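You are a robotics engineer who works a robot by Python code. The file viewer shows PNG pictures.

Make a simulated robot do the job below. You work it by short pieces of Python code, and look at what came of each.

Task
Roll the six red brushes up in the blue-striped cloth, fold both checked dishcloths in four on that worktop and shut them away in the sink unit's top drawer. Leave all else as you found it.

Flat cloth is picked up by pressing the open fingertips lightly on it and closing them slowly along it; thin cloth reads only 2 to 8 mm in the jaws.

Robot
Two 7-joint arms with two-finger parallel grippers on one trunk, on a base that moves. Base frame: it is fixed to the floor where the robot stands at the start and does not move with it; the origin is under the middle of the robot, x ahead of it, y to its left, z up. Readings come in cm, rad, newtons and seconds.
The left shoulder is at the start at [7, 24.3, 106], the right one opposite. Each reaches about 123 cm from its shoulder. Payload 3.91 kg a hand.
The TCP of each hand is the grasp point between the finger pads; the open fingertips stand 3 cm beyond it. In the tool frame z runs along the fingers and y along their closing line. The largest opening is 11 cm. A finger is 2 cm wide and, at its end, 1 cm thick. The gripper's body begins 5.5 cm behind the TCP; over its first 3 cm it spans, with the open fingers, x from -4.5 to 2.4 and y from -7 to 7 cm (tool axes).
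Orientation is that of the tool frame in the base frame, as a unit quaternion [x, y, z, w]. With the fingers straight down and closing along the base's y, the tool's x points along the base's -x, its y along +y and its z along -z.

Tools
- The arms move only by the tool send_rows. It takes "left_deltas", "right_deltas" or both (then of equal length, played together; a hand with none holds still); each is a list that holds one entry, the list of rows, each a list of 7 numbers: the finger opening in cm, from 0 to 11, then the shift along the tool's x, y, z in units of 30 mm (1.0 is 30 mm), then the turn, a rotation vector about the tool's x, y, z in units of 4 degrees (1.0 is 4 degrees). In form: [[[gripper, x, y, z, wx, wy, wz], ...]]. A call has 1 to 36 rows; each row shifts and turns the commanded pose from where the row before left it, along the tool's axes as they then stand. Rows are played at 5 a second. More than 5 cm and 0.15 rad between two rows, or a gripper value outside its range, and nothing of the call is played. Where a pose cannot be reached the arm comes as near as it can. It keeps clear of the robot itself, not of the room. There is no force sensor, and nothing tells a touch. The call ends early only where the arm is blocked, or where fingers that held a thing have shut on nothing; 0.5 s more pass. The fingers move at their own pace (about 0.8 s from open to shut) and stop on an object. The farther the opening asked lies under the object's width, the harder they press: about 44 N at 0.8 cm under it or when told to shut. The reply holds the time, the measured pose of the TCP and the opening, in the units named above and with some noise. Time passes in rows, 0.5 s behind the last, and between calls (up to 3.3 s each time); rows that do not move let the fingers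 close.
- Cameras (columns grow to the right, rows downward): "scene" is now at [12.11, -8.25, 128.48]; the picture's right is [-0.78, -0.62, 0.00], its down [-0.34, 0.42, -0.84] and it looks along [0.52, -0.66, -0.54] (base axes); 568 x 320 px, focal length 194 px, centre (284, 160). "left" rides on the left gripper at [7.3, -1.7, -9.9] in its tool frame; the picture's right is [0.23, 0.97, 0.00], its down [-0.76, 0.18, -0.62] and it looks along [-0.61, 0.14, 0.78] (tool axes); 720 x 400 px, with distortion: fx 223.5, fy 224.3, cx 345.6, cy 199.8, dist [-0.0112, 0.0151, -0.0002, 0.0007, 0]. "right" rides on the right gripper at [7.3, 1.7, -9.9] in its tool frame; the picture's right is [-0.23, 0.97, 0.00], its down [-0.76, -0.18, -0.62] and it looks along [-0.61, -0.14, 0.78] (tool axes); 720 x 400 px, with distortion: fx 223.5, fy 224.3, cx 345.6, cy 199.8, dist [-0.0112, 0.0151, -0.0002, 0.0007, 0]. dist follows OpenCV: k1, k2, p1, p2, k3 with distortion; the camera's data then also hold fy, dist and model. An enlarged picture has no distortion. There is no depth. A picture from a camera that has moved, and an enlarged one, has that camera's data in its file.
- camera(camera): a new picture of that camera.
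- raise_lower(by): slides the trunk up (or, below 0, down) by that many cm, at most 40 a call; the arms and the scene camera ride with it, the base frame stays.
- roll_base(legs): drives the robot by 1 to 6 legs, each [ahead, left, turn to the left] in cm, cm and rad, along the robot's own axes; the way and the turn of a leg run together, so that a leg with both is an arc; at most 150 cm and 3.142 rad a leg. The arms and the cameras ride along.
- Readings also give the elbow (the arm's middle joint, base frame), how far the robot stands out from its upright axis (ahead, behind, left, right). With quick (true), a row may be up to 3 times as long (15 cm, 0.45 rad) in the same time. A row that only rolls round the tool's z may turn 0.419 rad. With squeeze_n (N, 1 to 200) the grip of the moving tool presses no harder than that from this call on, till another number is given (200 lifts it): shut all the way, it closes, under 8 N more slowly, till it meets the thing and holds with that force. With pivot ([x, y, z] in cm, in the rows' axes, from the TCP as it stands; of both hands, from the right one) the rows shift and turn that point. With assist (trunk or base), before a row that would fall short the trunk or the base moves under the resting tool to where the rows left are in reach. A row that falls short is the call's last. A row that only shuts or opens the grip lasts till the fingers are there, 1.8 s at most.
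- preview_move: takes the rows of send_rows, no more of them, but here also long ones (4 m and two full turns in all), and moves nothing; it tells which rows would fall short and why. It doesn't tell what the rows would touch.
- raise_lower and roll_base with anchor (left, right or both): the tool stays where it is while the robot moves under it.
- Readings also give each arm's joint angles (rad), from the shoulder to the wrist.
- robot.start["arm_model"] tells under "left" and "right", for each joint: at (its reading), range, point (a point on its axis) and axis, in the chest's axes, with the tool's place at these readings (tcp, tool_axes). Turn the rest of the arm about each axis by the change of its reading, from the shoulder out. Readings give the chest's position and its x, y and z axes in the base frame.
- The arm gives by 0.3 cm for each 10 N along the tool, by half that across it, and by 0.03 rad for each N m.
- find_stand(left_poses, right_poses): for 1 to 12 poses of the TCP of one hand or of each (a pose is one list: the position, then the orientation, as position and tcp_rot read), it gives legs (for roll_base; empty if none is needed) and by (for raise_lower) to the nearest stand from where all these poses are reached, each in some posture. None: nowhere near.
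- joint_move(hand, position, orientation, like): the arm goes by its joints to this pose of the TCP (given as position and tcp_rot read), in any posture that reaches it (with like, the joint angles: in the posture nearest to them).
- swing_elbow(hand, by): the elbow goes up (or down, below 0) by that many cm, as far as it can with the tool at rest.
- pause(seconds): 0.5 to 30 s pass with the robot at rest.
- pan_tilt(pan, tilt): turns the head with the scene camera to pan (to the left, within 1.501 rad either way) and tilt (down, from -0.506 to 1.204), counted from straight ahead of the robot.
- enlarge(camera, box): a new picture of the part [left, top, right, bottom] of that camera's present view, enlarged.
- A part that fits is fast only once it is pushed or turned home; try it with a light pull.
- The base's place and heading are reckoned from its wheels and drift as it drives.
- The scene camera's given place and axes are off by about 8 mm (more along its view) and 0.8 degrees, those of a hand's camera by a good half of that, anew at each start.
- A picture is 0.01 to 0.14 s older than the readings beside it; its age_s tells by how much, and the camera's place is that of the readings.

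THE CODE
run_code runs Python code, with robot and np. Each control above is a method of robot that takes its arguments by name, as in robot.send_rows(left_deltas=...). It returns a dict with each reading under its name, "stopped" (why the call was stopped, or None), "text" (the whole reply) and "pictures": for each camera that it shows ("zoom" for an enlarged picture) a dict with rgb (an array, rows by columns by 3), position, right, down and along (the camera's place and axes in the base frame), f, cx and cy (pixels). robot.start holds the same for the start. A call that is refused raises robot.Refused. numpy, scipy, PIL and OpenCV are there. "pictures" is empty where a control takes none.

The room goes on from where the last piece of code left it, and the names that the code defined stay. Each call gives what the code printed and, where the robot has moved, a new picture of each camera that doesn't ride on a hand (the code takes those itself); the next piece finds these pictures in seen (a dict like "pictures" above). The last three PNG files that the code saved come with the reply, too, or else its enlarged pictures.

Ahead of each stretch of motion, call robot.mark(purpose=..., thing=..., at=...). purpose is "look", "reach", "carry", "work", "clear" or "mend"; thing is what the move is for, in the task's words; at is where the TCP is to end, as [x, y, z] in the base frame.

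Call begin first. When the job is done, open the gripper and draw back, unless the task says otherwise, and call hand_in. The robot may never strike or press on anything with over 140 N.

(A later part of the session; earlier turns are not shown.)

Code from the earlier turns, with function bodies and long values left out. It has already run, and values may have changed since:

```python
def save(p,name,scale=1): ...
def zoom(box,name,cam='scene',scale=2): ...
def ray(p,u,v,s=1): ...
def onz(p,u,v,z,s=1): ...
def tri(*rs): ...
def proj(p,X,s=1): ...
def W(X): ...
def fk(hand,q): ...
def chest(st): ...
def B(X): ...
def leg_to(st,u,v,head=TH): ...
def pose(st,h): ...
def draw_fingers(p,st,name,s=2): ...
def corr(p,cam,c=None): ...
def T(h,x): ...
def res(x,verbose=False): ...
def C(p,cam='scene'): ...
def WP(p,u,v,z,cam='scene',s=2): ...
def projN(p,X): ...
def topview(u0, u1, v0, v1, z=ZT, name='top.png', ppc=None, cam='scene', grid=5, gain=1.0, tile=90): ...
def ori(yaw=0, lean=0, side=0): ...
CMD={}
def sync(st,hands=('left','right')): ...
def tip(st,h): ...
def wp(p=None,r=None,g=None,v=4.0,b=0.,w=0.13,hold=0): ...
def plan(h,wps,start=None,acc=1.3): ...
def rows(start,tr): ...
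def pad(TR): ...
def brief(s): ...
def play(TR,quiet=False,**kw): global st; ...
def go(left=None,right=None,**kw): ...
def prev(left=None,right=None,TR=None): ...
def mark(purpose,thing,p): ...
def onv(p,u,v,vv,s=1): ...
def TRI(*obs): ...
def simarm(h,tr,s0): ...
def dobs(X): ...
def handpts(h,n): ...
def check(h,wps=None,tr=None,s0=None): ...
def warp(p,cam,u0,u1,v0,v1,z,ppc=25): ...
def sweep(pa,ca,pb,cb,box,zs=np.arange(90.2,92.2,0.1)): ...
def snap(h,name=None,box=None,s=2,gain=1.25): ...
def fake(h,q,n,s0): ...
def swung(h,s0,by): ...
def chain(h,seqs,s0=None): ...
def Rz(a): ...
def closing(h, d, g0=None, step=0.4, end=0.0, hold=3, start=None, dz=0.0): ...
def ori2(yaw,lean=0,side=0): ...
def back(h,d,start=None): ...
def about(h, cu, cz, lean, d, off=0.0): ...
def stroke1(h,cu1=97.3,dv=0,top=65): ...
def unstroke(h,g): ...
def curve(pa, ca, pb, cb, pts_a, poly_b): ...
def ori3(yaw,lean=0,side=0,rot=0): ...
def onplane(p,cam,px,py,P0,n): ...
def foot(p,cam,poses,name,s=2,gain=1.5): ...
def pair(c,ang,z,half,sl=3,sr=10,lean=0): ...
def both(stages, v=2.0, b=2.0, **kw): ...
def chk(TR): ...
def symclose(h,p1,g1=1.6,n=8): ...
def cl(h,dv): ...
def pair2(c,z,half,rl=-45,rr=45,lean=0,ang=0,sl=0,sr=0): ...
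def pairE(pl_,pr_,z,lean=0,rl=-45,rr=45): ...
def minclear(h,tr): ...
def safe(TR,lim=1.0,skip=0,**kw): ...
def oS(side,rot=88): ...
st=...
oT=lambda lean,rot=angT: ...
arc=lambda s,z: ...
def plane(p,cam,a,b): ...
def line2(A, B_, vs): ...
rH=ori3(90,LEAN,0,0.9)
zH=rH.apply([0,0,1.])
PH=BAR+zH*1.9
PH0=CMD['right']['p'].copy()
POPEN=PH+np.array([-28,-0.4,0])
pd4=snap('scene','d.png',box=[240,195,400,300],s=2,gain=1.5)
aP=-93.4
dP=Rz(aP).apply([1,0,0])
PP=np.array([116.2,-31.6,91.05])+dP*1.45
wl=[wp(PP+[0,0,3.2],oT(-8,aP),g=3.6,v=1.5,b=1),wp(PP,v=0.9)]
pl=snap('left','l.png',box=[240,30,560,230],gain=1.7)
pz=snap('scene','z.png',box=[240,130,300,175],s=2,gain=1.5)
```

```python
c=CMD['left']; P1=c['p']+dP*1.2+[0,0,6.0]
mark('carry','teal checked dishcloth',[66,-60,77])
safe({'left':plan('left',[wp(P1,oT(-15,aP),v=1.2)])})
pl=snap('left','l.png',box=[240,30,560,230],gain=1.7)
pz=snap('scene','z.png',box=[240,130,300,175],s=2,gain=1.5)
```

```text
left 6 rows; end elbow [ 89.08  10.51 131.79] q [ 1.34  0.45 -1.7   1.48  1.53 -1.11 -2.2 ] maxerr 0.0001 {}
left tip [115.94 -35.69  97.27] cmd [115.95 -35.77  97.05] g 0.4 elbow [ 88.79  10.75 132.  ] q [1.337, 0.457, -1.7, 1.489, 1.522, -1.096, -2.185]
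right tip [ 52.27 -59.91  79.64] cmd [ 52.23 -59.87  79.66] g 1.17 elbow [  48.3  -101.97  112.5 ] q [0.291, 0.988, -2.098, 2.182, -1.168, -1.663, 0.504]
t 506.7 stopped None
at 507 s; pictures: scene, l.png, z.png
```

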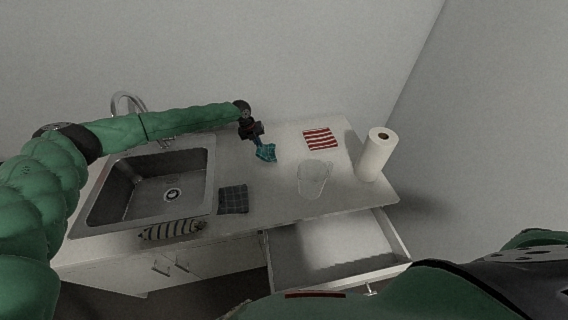

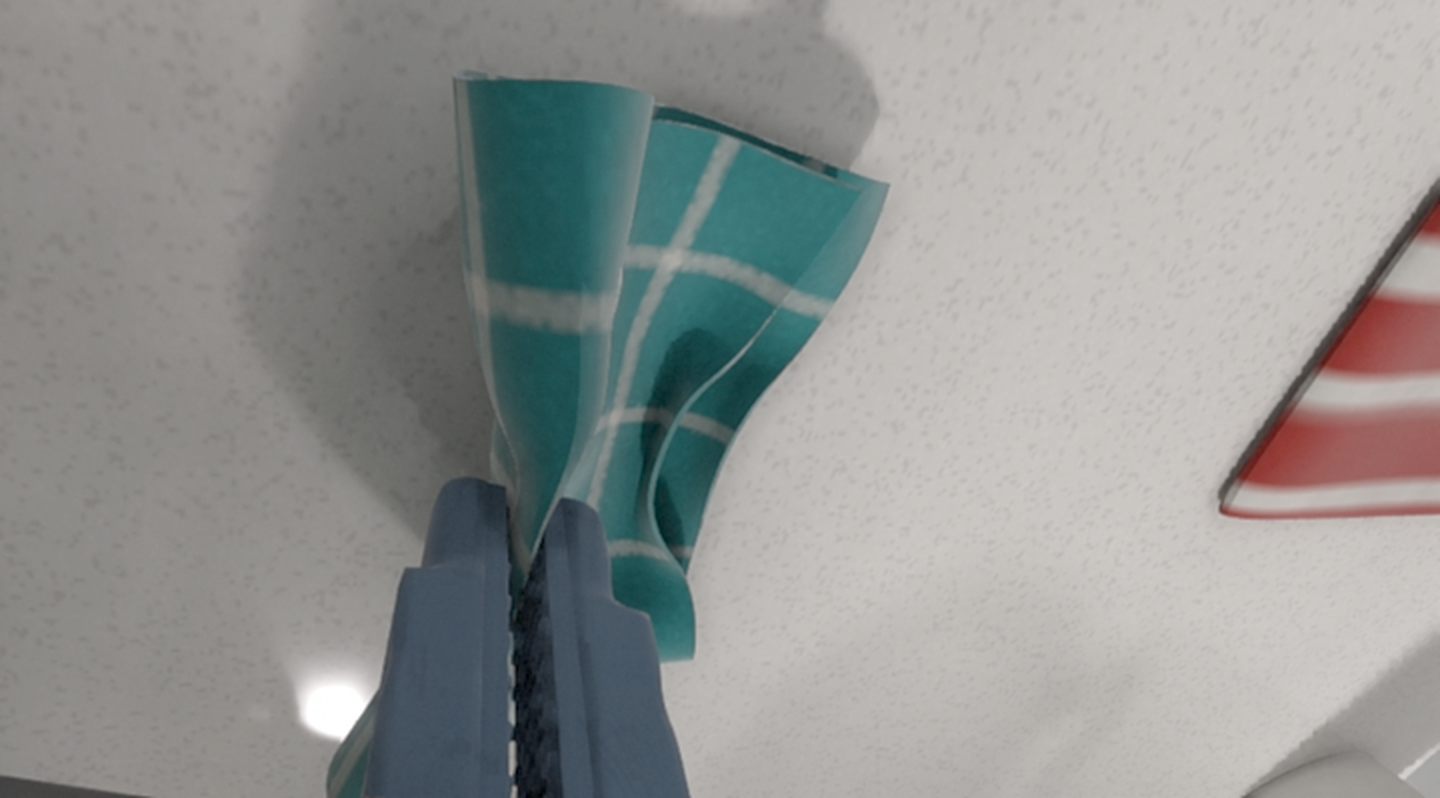

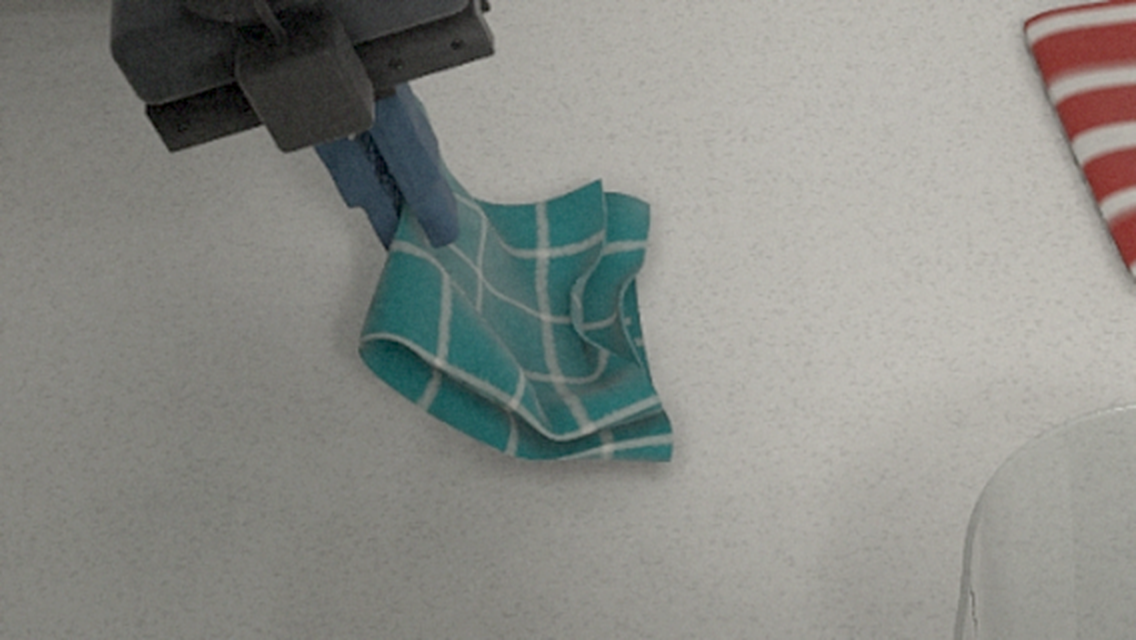

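```python
aD=-89.1
wl=[wp([113,-36.5,106.5],oT(-18,aP),v=2.0,b=5),wp([78,-38,106],oT(-18,-91),v=3.5,b=8),wp([66,-57,101],oT(-20,aD),v=3.2,b=7),wp([66,-72,91.5],oT(-24,aD),v=2.5)]
w5=[wp([66,-69.5,86],oT(-26,aD),v=1.2,b=2),wp([66,-63.5,80],oT(-28,aD),v=1.2,b=2),wp([66,-60.5,77.3],oT(-25,aD),v=1.0)]
check('left',wl+w5)
tr=plan('left',wl+w5); print(len(tr))
txt=robot.preview_move(left_deltas=[rows(CMD['left'],tr[1::2]+[tr[-1]])])['text']; print(txt)
if txt.startswith('every'):
    safe({'left':plan('left',wl)})
    pl=snap('left','l.png',gain=1.7)
    pz=snap('scene','z.png',box=[270,190,410,290],s=2,gain=1.5)
```

```text
left 47 rows; end elbow [ 82.83  -5.69 110.51] q [ 0.93  0.14 -2.01  1.9   0.57 -0.98 -1.05] maxerr 0.0001 {'hand-jug': 6.9}
47
every row is in reach
left 30 rows; end elbow [ 86.16 -17.33 115.9 ] q [ 1.04 -0.08 -1.86  1.9   0.78 -1.18 -1.02] maxerr 0.0001 {'hand-jug': 7.7}
left tip [ 66.03 -72.06  91.59] cmd [ 66.  -72.   91.5] g 0.4 elbow [ 85.83 -17.02 115.6 ] q [1.031, -0.068, -1.857, 1.904, 0.768, -1.171, -1.026]
right tip [ 52.24 -59.92  79.64] cmd [ 52.23 -59.87  79.66] g 1.17 elbow [  48.35 -101.84  112.3 ] q [0.293, 0.984, -2.096, 2.185, -1.162, -1.663, 0.497]
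t 513.1 stopped None
at 514 s; pictures: scene, l.png, z.png
```

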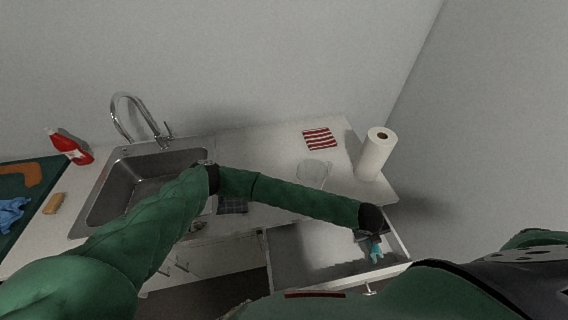

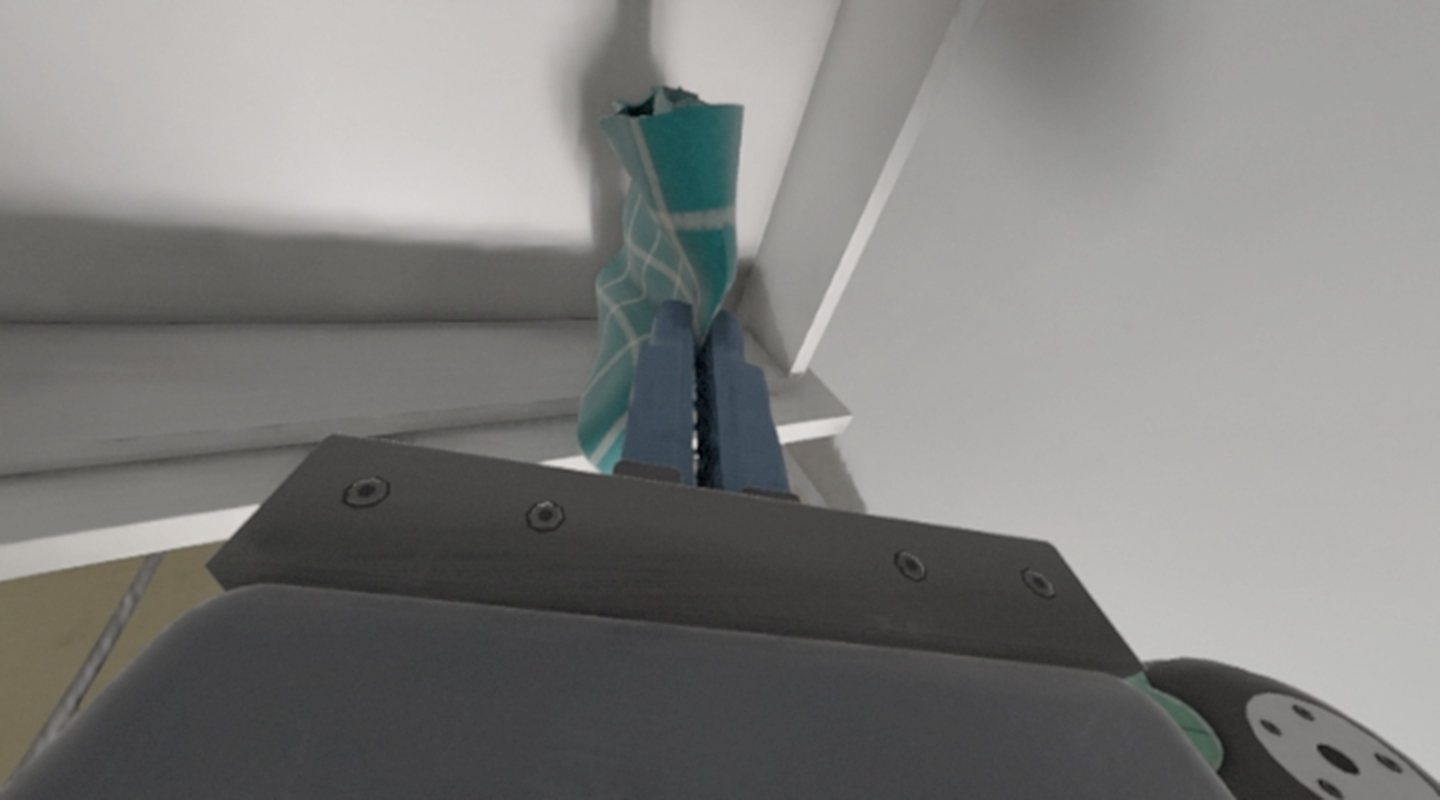

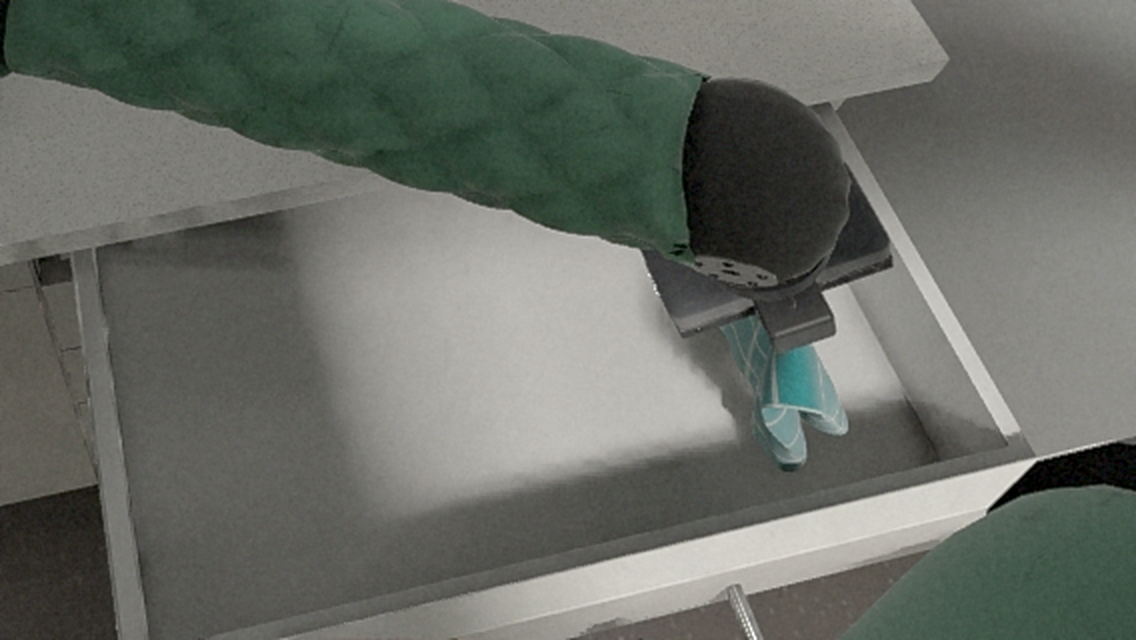

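```python
def line2u(A,B_,us):
    (o1,n1),(o2,n2)=plane(*A),plane(*B_); eu=B(np.array([1.,0,0]))
    return [np.round(W(np.linalg.solve(np.array([n1,n2,eu]),[n1@o1,n2@o2,u])),2) for u in us]
print('R floor',line2u((pd4,'scene',(876,85),(1044,408)),(pl,'left',(838,0),(755,262)),(60,70)))
print('R top in',line2u((pd4,'scene',(930,73),(1112,392)),(pl,'left',(962,5),(790,372)),(60,70)))
for z in (75,76,77): print(z,np.round(WP(pl,100,323,z,'left'),2),np.round(WP(pl,590,320,z,'left'),2),np.round(WP(pl,838,0,z,'left'),2),np.round(WP(pl,755,262,z,'left'),2))
print(np.round(WP(pl,100,443,84,'left'),2),np.round(WP(pl,790,372,84,'left'),2))
pl2=snap('left','l.png',box=[240,20,440,130],gain=1.7)
pz=snap('scene','z.png',box=[355,232,400,268],s=2,gain=1.5)
```

```text
R floor [array([ 60.  , -83.2 ,  79.17]), array([ 70.  , -84.15,  77.48])]
R top in [array([ 60.  , -84.87,  84.42]), array([ 70.  , -84.64,  84.61])]
75 [ 55.95 -50.74  75.  ] [ 56.2  -73.91  75.  ] [ 76.76 -85.8   75.  ] [ 61.34 -86.32  75.  ]
76 [ 56.57 -51.26  76.  ] [ 56.8  -73.59  76.  ] [ 76.62 -85.04  76.  ] [ 61.76 -85.55  76.  ]
77 [ 57.19 -51.78  77.  ] [ 57.41 -73.27  77.  ] [ 76.48 -84.29  77.  ] [ 62.19 -84.78  77.  ]
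[ 56.47 -53.6   84.  ] [ 57.55 -85.34  84.  ]
at 514 s; pictures: l.png, z.png
```

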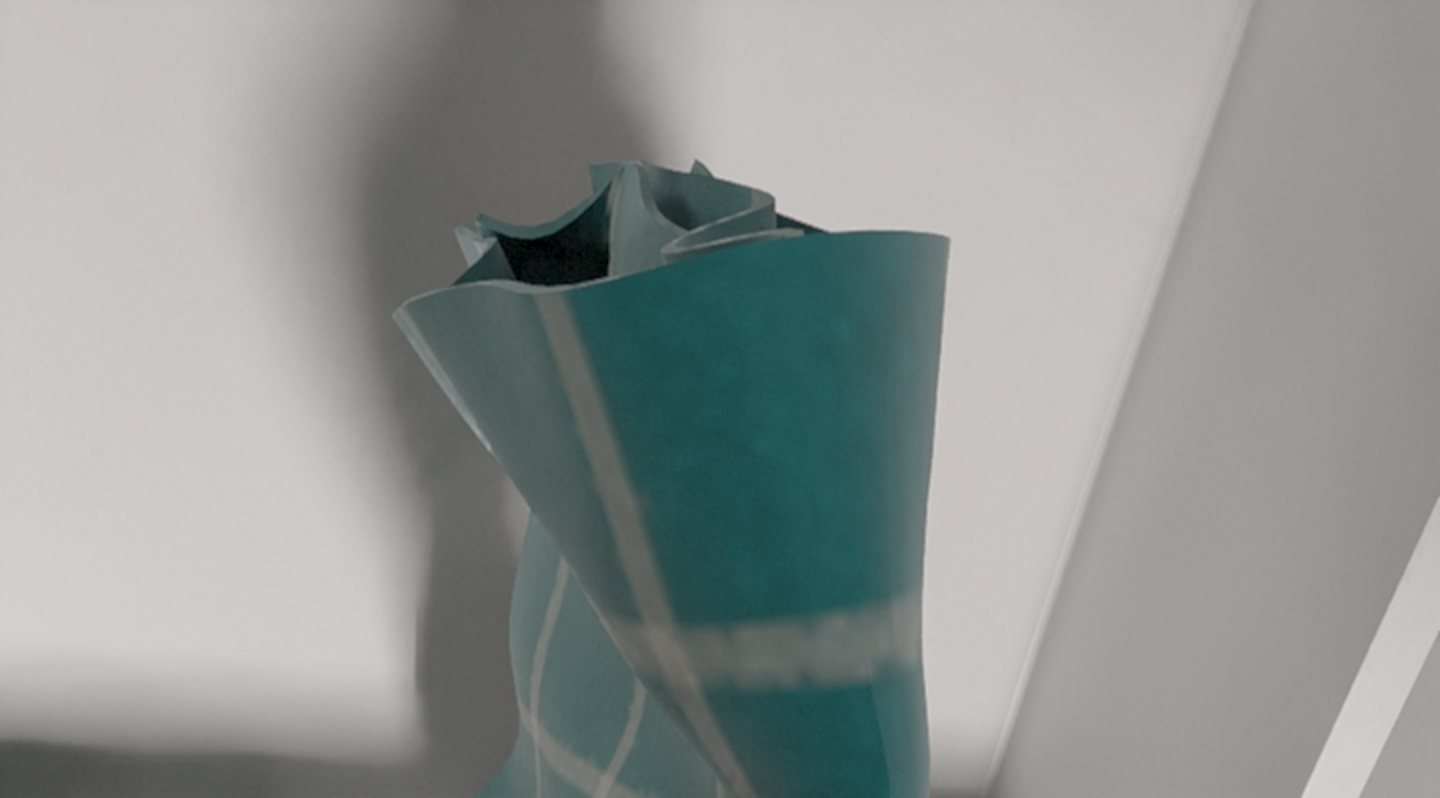

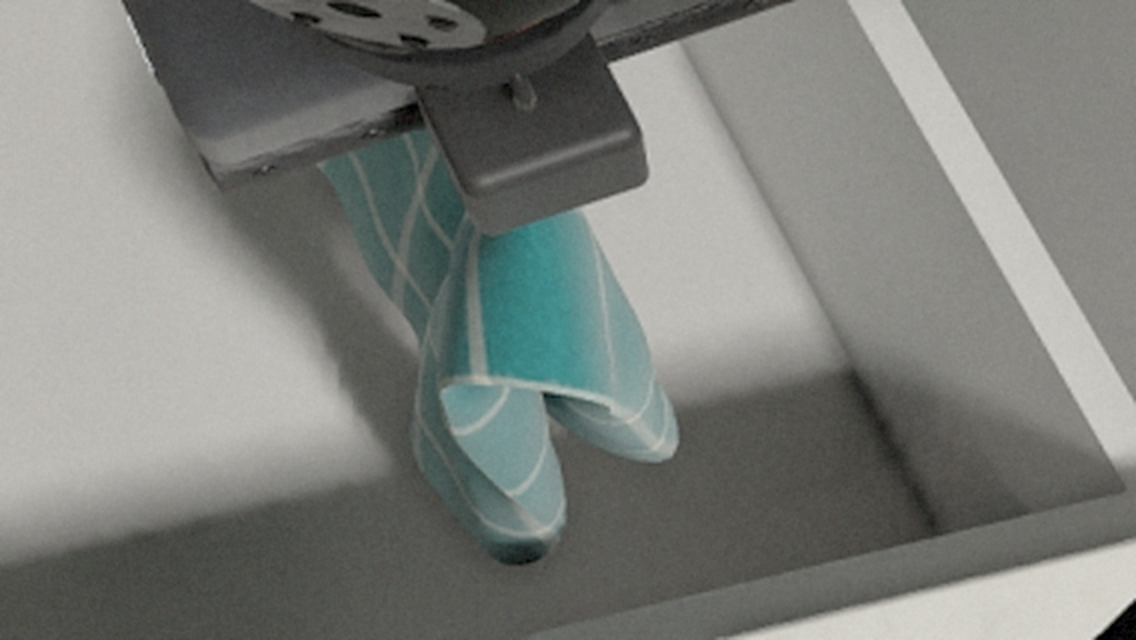

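```python
wl=[wp([66.3,-73.5,88.8],oT(-26,aD),v=1.2,b=1.5),wp([66.3,-69.5,86.2],oT(-28,aD),v=1.2,b=2),wp([66.3,-64.0,82.8],oT(-30,aD),v=1.2)]
safe({'left':plan('left',wl)})
pl=snap('left','l.png',box=[220,10,520,190],gain=1.7)
pz=snap('scene','z.png',box=[335,225,400,270],s=2,gain=1.5)
```

```text
left 12 rows; end elbow [ 83.2   -6.82 111.29] q [ 0.94  0.12 -1.95  1.94  0.56 -0.97 -1.04] maxerr 0.0001 {'hand-jug': 6.7, 'arm-jug': 7.8}
left tip [ 66.5  -64.05  82.85] cmd [ 66.3 -64.   82.8] g 0.4 elbow [ 83.18  -6.75 111.2 ] q [0.944, 0.122, -1.948, 1.941, 0.559, -0.976, -1.038]
right tip [ 52.23 -59.93  79.64] cmd [ 52.23 -59.87  79.66] g 1.17 elbow [  48.26 -101.88  112.4 ] q [0.293, 0.986, -2.096, 2.185, -1.162, -1.663, 0.499]
t 517.2 stopped None
at 517 s; pictures: scene, l.png, z.png
```

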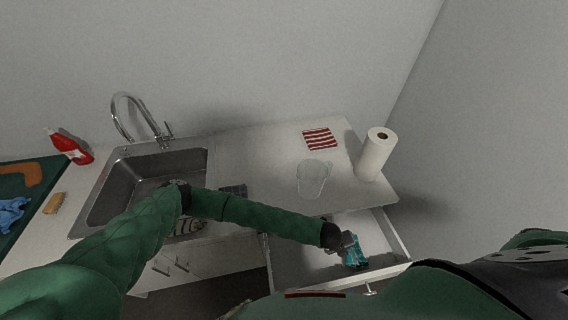

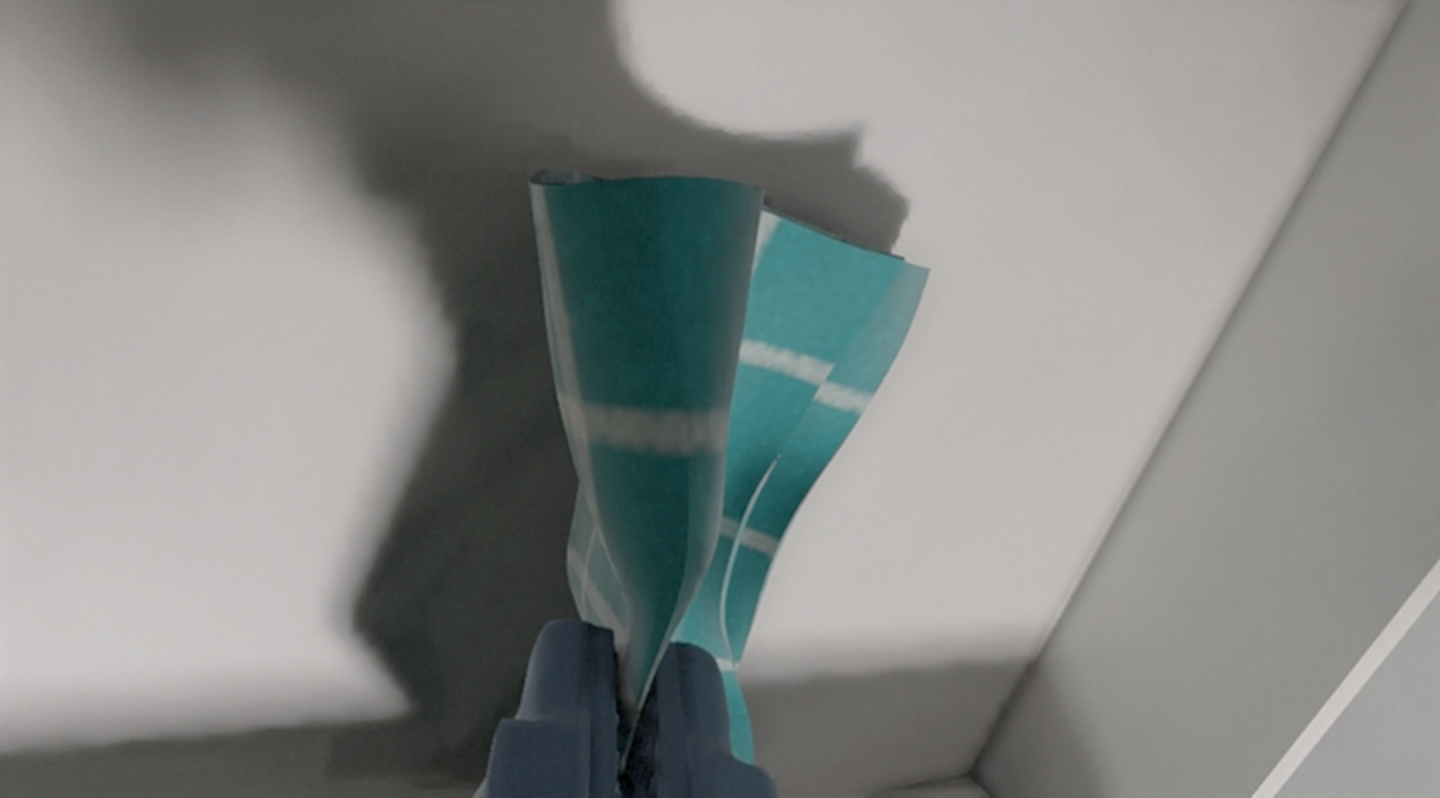

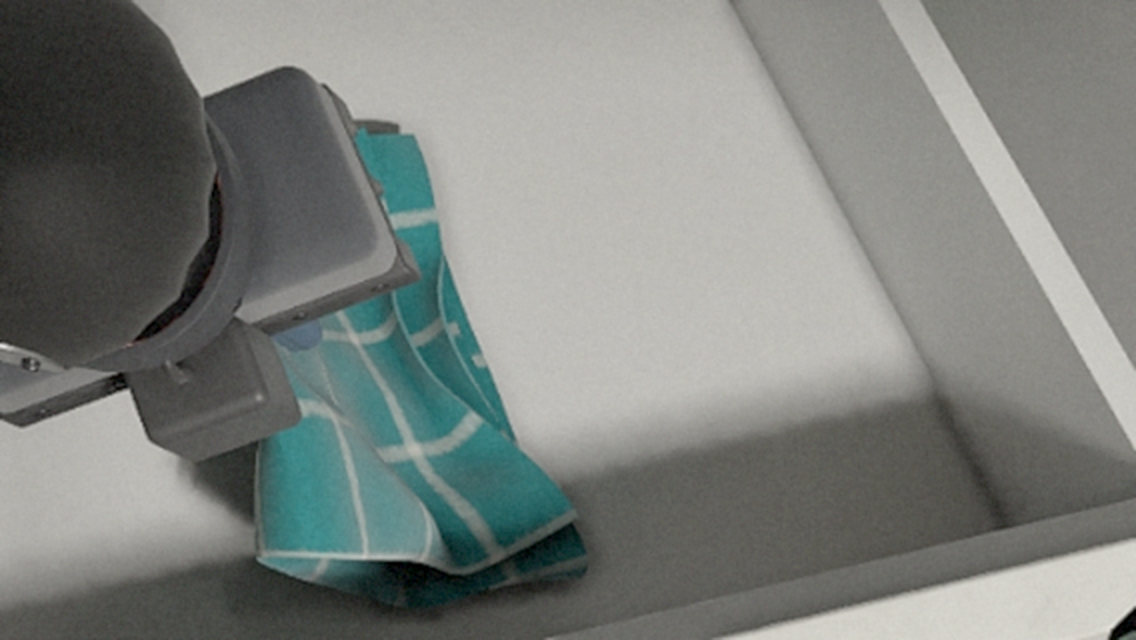

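```python
print(TRI(('scene',pz,935,395),('left',pl,1038,660)))
print('corner',TRI(('scene',pz,415,135),('left',pl,929,268)),'stripe',TRI(('scene',pz,438,214),('left',pl,866,405)))
for z in (75.5,76,76.5,77): print(z,np.round(WP(pl,972,775,z,'left'),2),np.round(WP(pl,1410,0,z,'left'),2),np.round(WP(pz,935,395,z),2),np.round(WP(pz,586,570,z),2))
```

```text
(array([ 62.33, -84.46,  77.12]), [0.03, 0.03])
corner (array([ 71.95, -72.19,  78.11]), [0.11, 0.11]) stripe (array([ 69.51, -71.76,  78.32]), [0.13, 0.13])
75.5 [ 56.26 -87.32  75.5 ] [ 79.11 -87.05  75.5 ] [ 62.65 -85.38  75.5 ] [ 60.14 -72.91  75.5 ]
76 [ 56.74 -86.43  76.  ] [ 78.94 -86.16  76.  ] [ 62.56 -85.1   76.  ] [ 60.06 -72.71  76.  ]
76.5 [ 57.23 -85.53  76.5 ] [ 78.78 -85.28  76.5 ] [ 62.47 -84.82  76.5 ] [ 59.99 -72.5   76.5 ]
77 [ 57.72 -84.64  77.  ] [ 78.61 -84.39  77.  ] [ 62.38 -84.55  77.  ] [ 59.91 -72.29  77.  ]
at 517 s; pictures: none, as the robot has not moved
```

```python
Pe=np.array([66.3,-60.7,78.15]); eV=np.array([0,1.,0])
wl=[wp([66.3,-61.6,80.0],oT(-22,aD),v=1.1,b=1),wp(Pe,oT(-14,aD),v=0.7)]
safe({'left':plan('left',wl)},quiet=True)
mark('clear','teal checked dishcloth',[67,-55,88])
wl=[wp(Pe+eV*0.55,g=1.5,v=0.4),wp(Pe+eV*1.2+[0,0,0.05],g=2.8,v=0.5),wp(Pe+eV*1.7+[0,0,0.1],g=3.8,v=0.4,hold=1),wp(Pe+eV*2.4+[0,0,3.2],v=1.0,b=1.5),wp([66.5,-55,87],oT(-8,aD),v=2.0)]
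safe({'left':plan('left',wl)})
pl=snap('left','l.png',box=[270,10,570,190],gain=1.7)
pz=snap('scene','z.png',box=[325,225,390,275],s=2,gain=1.5)
```

```text
left 7 rows; end elbow [ 84.22 -10.33 112.51] q [ 0.98  0.05 -2.01  1.86  0.74 -1.15 -1.07] maxerr 0.0001 {'hand-jug': 6.6}
left 15 rows; end elbow [ 87.58  -7.3  117.98] q [ 1.09  0.11 -1.97  2.06  0.87 -1.32 -1.03] maxerr 0.0001 {'hand-jug': 6.6}
left tip [ 66.62 -55.1   87.01] cmd [ 66.5 -55.   87. ] g 3.78 elbow [ 87.5   -7.23 117.7 ] q [1.089, 0.112, -1.969, 2.059, 0.845, -1.319, -1.023]
right tip [ 52.22 -59.93  79.64] cmd [ 52.23 -59.87  79.66] g 1.17 elbow [  48.26 -101.88  112.4 ] q [0.293, 0.986, -2.096, 2.183, -1.164, -1.663, 0.499]
t 523.4 stopped None
at 523 s; pictures: scene, l.png, z.png
```

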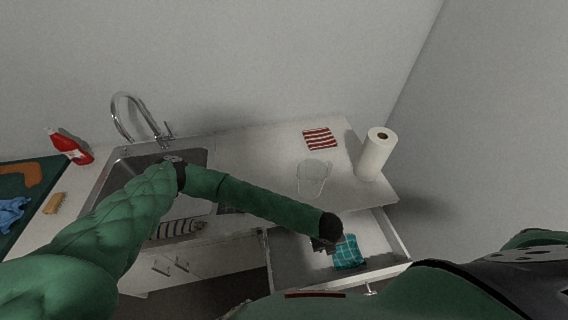

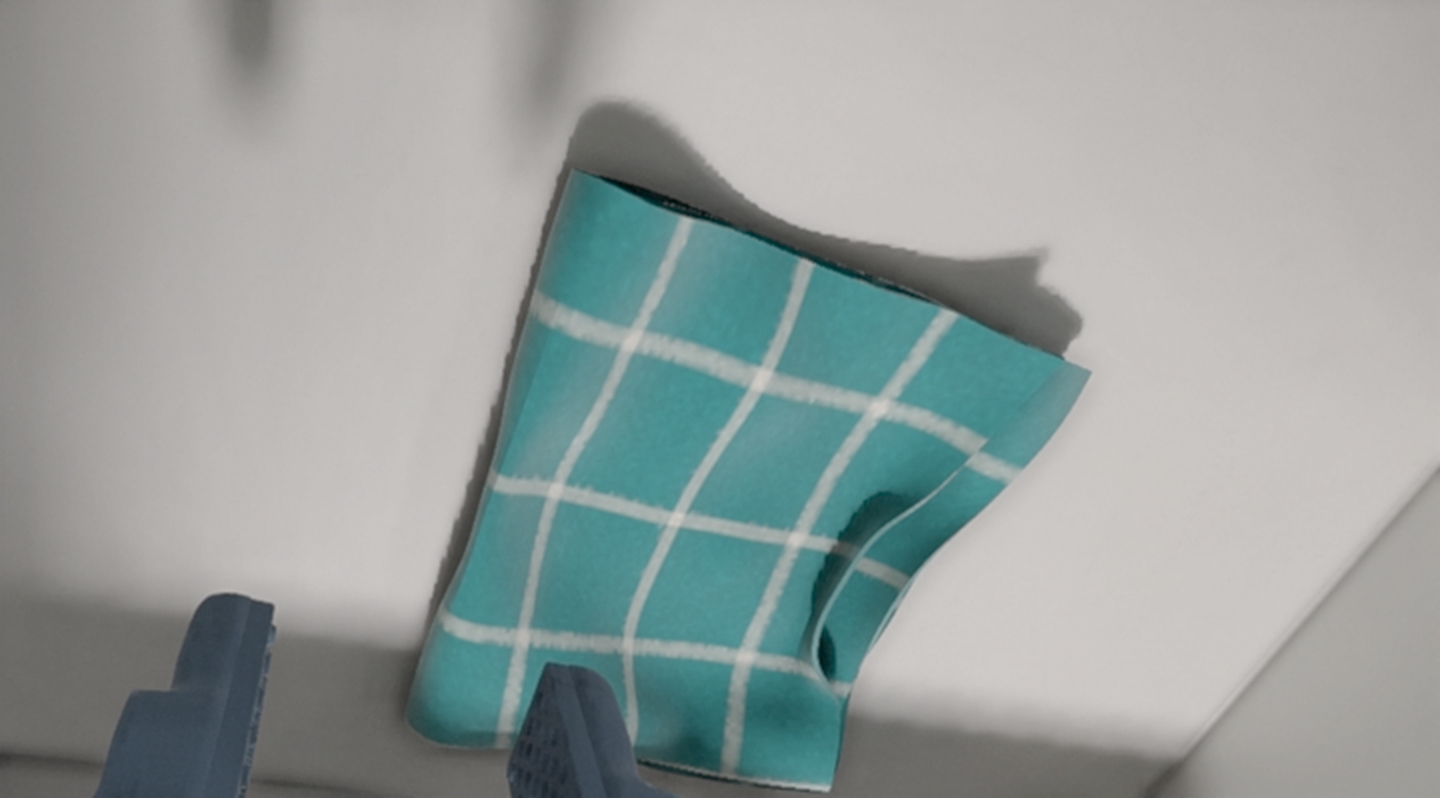

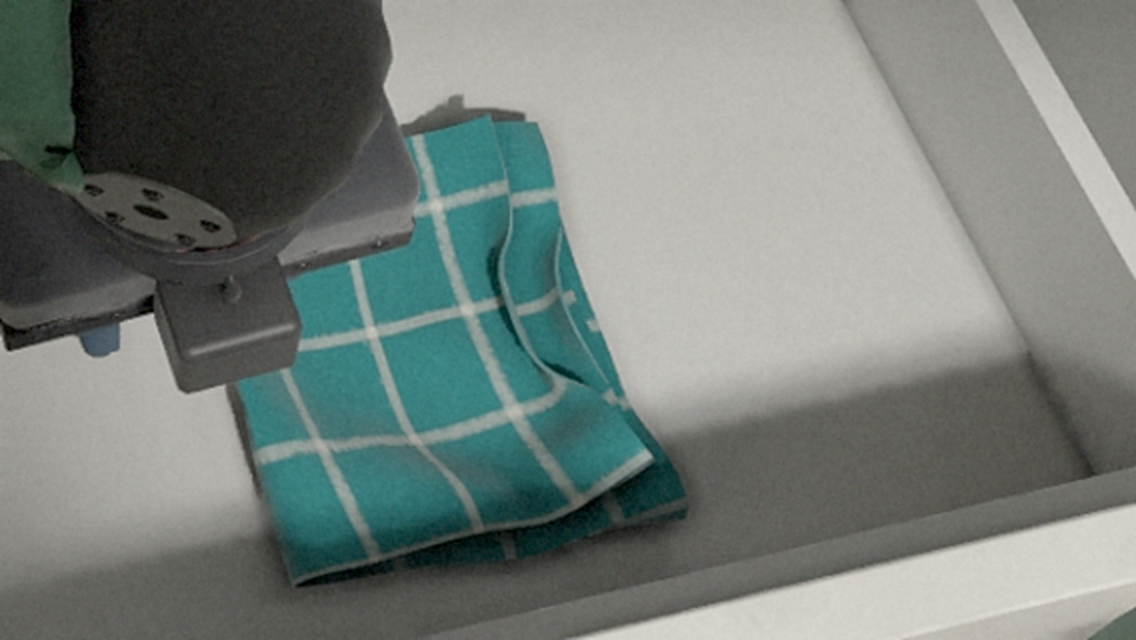

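```python
wl=[wp([68,-47,96.5],oT(-2,-90),v=3.5,b=7),wp([84,-32,99],oT(4,-90),v=3.5,b=6,g=3.6),wp([91.8,-26.0,96.5],oT(8,-90),v=2.5)]
mark('reach','grey checked dishcloth',[91.8,-25.9,91.1])
safe({'left':plan('left',wl)})
pl=snap('left','l.png',box=[150,30,470,230],gain=1.9)
pz=snap('scene','z.png',box=[205,170,270,220],s=2,gain=1.9)
pt=snap('scene','t.png',box=[315,225,385,275],s=2,gain=1.4)
```

```text
left 16 rows; end elbow [ 85.95  17.78 136.04] q [ 1.43  0.6  -1.94  2.05  1.24 -1.38 -1.61] maxerr 0.0001 {'hand-jug': 6.6}
left tip [ 91.83 -26.02  96.54] cmd [ 91.8 -26.   96.5] g 3.5 elbow [ 85.96  17.8  136.1 ] q [1.428, 0.6, -1.939, 2.065, 1.229, -1.375, -1.604]
right tip [ 52.21 -59.93  79.64] cmd [ 52.23 -59.87  79.66] g 1.17 elbow [  48.2  -102.01  112.5 ] q [0.293, 0.99, -2.098, 2.183, -1.166, -1.662, 0.504]
t 526.9 stopped None
at 527 s; pictures: scene, l.png, z.png, t.png
```

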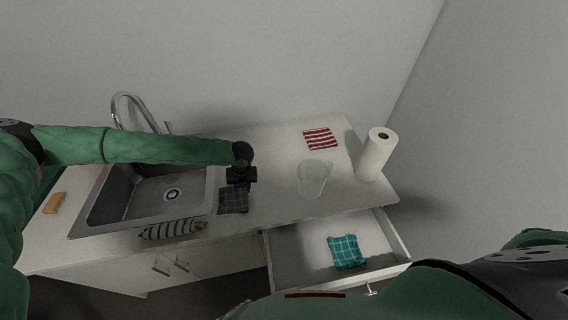

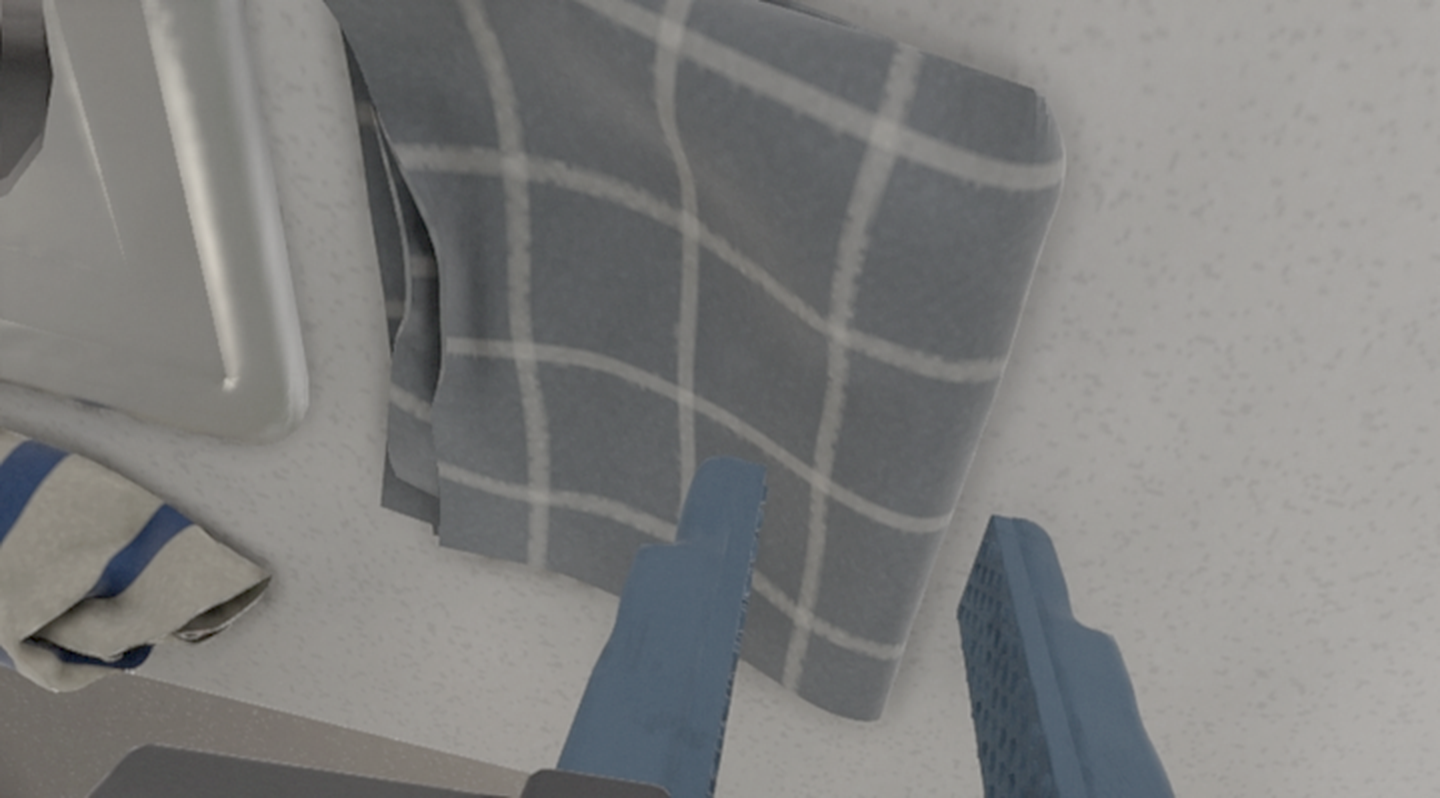

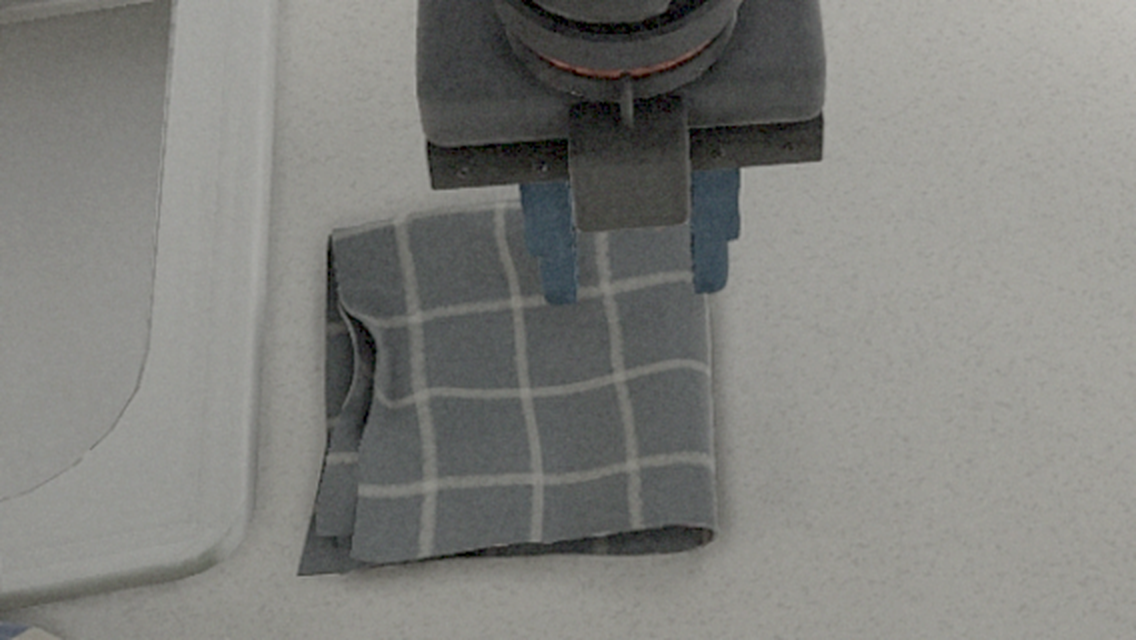

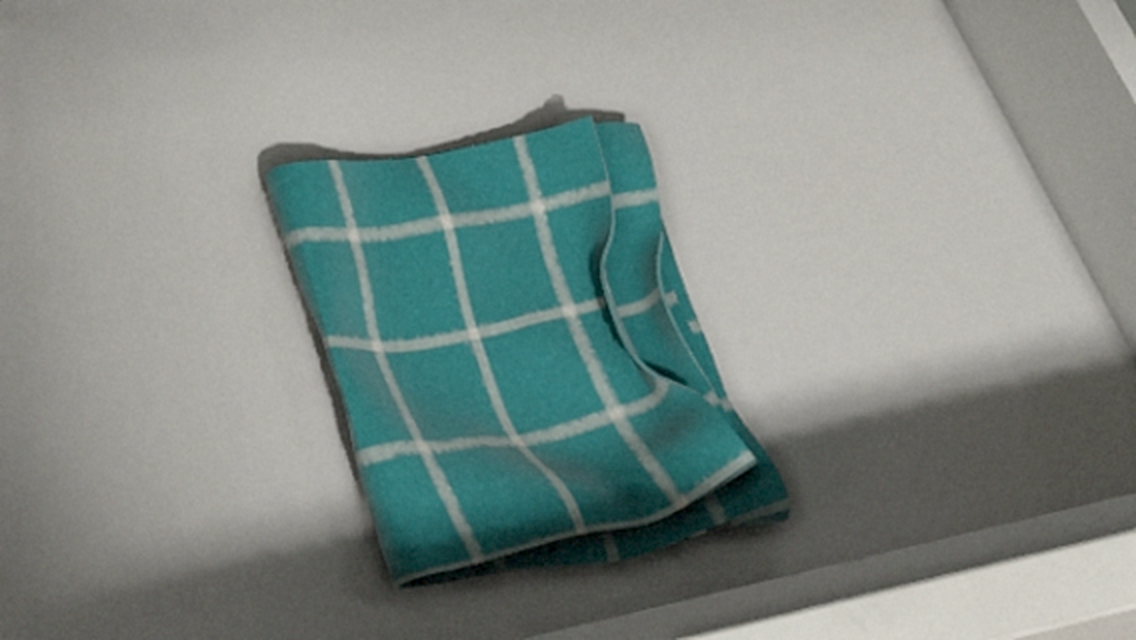

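```python
for px,py in ((1063,165),(1002,368),(950,520),(903,650),(880,718)): print(np.round(WP(pl,px,py,91.8,'left'),2))
for px,py in ((712,368),(714,463),(716,537)): print(np.round(WP(pz,px,py,91.8),2))
for nm,a,b in (('x',(620,381),(822,482)),('x2',(632,467),(803,618)),('f',(690,364),(915,527))): print(nm,TRI(('scene',pz,*a),('left',pl,*b)))
print('far end',np.round(WP(pl,1040,92,92.2,'left'),2))
print('teal',[np.round(WP(pt,*q,78),1) for q in ((266,166),(398,585),(640,124),(789,517))])
```

```text
[ 96.98 -27.58  91.8 ]
[ 93.47 -27.68  91.8 ]
[ 90.07 -27.64  91.8 ]
[ 86.42 -27.55  91.8 ]
[ 84.18 -27.53  91.8 ]
[ 90.67 -27.73  91.8 ]
[ 87.16 -27.58  91.8 ]
[ 84.56 -27.48  91.8 ]
x (array([ 90.4 , -24.79,  92.36]), [0.01, 0.01])
x2 (array([ 87.09, -25.07,  92.55]), [0.0, 0.0])
f (array([ 90.27, -27.02,  92.89]), [0.13, 0.13])
far end [ 97.89 -26.83  92.2 ]
teal [array([ 73.2, -58.5,  78. ]), array([ 60.3, -58.4,  78. ]), array([ 72.2, -71.6,  78. ]), array([ 59.8, -71.1,  78. ])]
at 527 s; pictures: none, as the robot has not moved
```

```python
PG=np.array([91.2,-26.2,91.05]); rG=oT(8,-90)
if safe({'left':plan('left',[wp(PG+[0,0,3.0],rG,g=3.6,v=1.5,b=1),wp(PG,v=0.9)])},quiet=True):
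    play({'left':closing('left',eV*0.9,step=0.35)})
    if st['left_grip_width']>0.25:
        mark('carry','grey checked dishcloth',[66.8,-52.3,78.2])
        safe({'left':plan('left',[wp(CMD['left']['p']+eV*1.2+[0,0,6.0],oT(15,-90),v=1.2)])})
pl=snap('left','l.png',box=[180,30,500,230],gain=1.9)
pz=snap('scene','z.png',box=[205,170,270,220],s=2,gain=1.9)
```

```text
left 6 rows; end elbow [ 86.15  16.86 132.83] q [ 1.37  0.57 -1.98  2.01  1.17 -1.34 -1.59] maxerr 0.0001 {}
left tip [ 91.32 -24.75  91.31] cmd [ 91.2  -24.67  91.05] g 0.4 elbow [ 85.17  18.12 133.1 ] q [1.365, 0.606, -1.97, 2.023, 1.155, -1.333, -1.609]
right tip [ 52.2  -59.94  79.64] cmd [ 52.23 -59.87  79.66] g 1.17 elbow [  48.3  -101.97  112.5 ] q [0.293, 0.99, -2.098, 2.183, -1.166, -1.662, 0.504]
t 530.6 stopped None
left 6 rows; end elbow [ 86.45  17.57 136.91] q [ 1.45  0.59 -1.97  2.07  1.24 -1.48 -1.59] maxerr 0.0001 {}
left tip [ 91.23 -23.48  97.15] cmd [ 91.2  -23.47  97.05] g 0.33 elbow [ 86.3   17.51 137.1 ] q [1.454, 0.593, -1.97, 2.079, 1.23, -1.475, -1.578]
right tip [ 52.2  -59.94  79.64] cmd [ 52.23 -59.87  79.66] g 1.17 elbow [  48.2  -102.01  112.5 ] q [0.293, 0.99, -2.098, 2.185, -1.166, -1.662, 0.504]
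t 532.3 stopped None
at 532 s; pictures: scene, l.png, z.png
```

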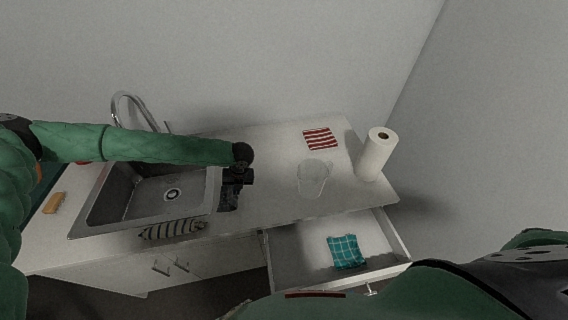

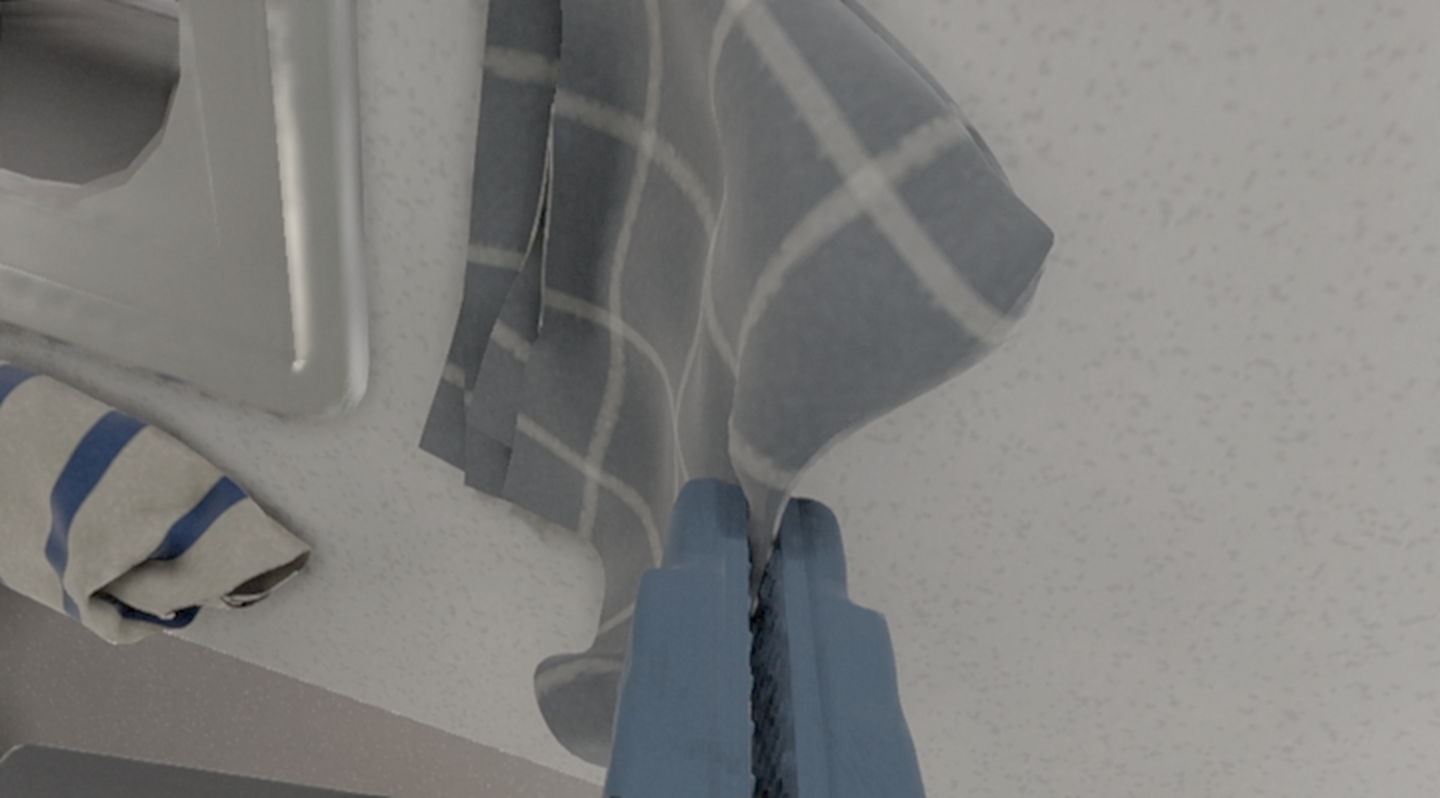

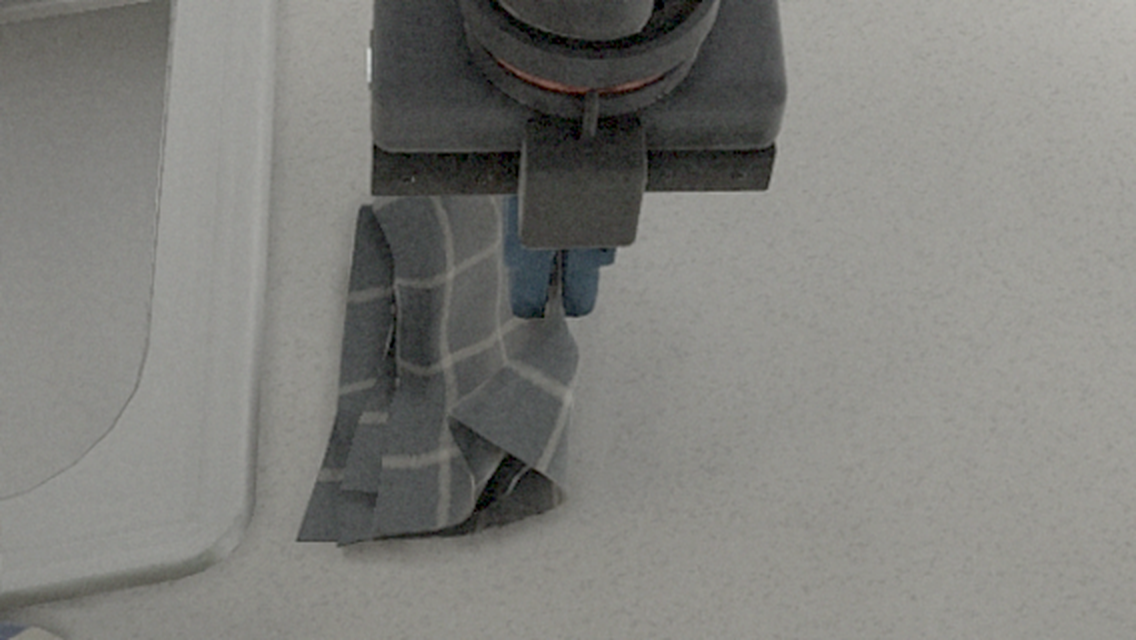

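```python
pz2=snap('scene','z.png',box=[214,190,250,216],s=2,gain=2.3)
pl2=snap('left','l2.png',box=[250,110,400,230],gain=2.1)
pl3=snap('left','l3.png',box=[250,0,450,130],gain=2.1)
```

```text
at 532 s; pictures: z.png, l2.png, l3.png
```

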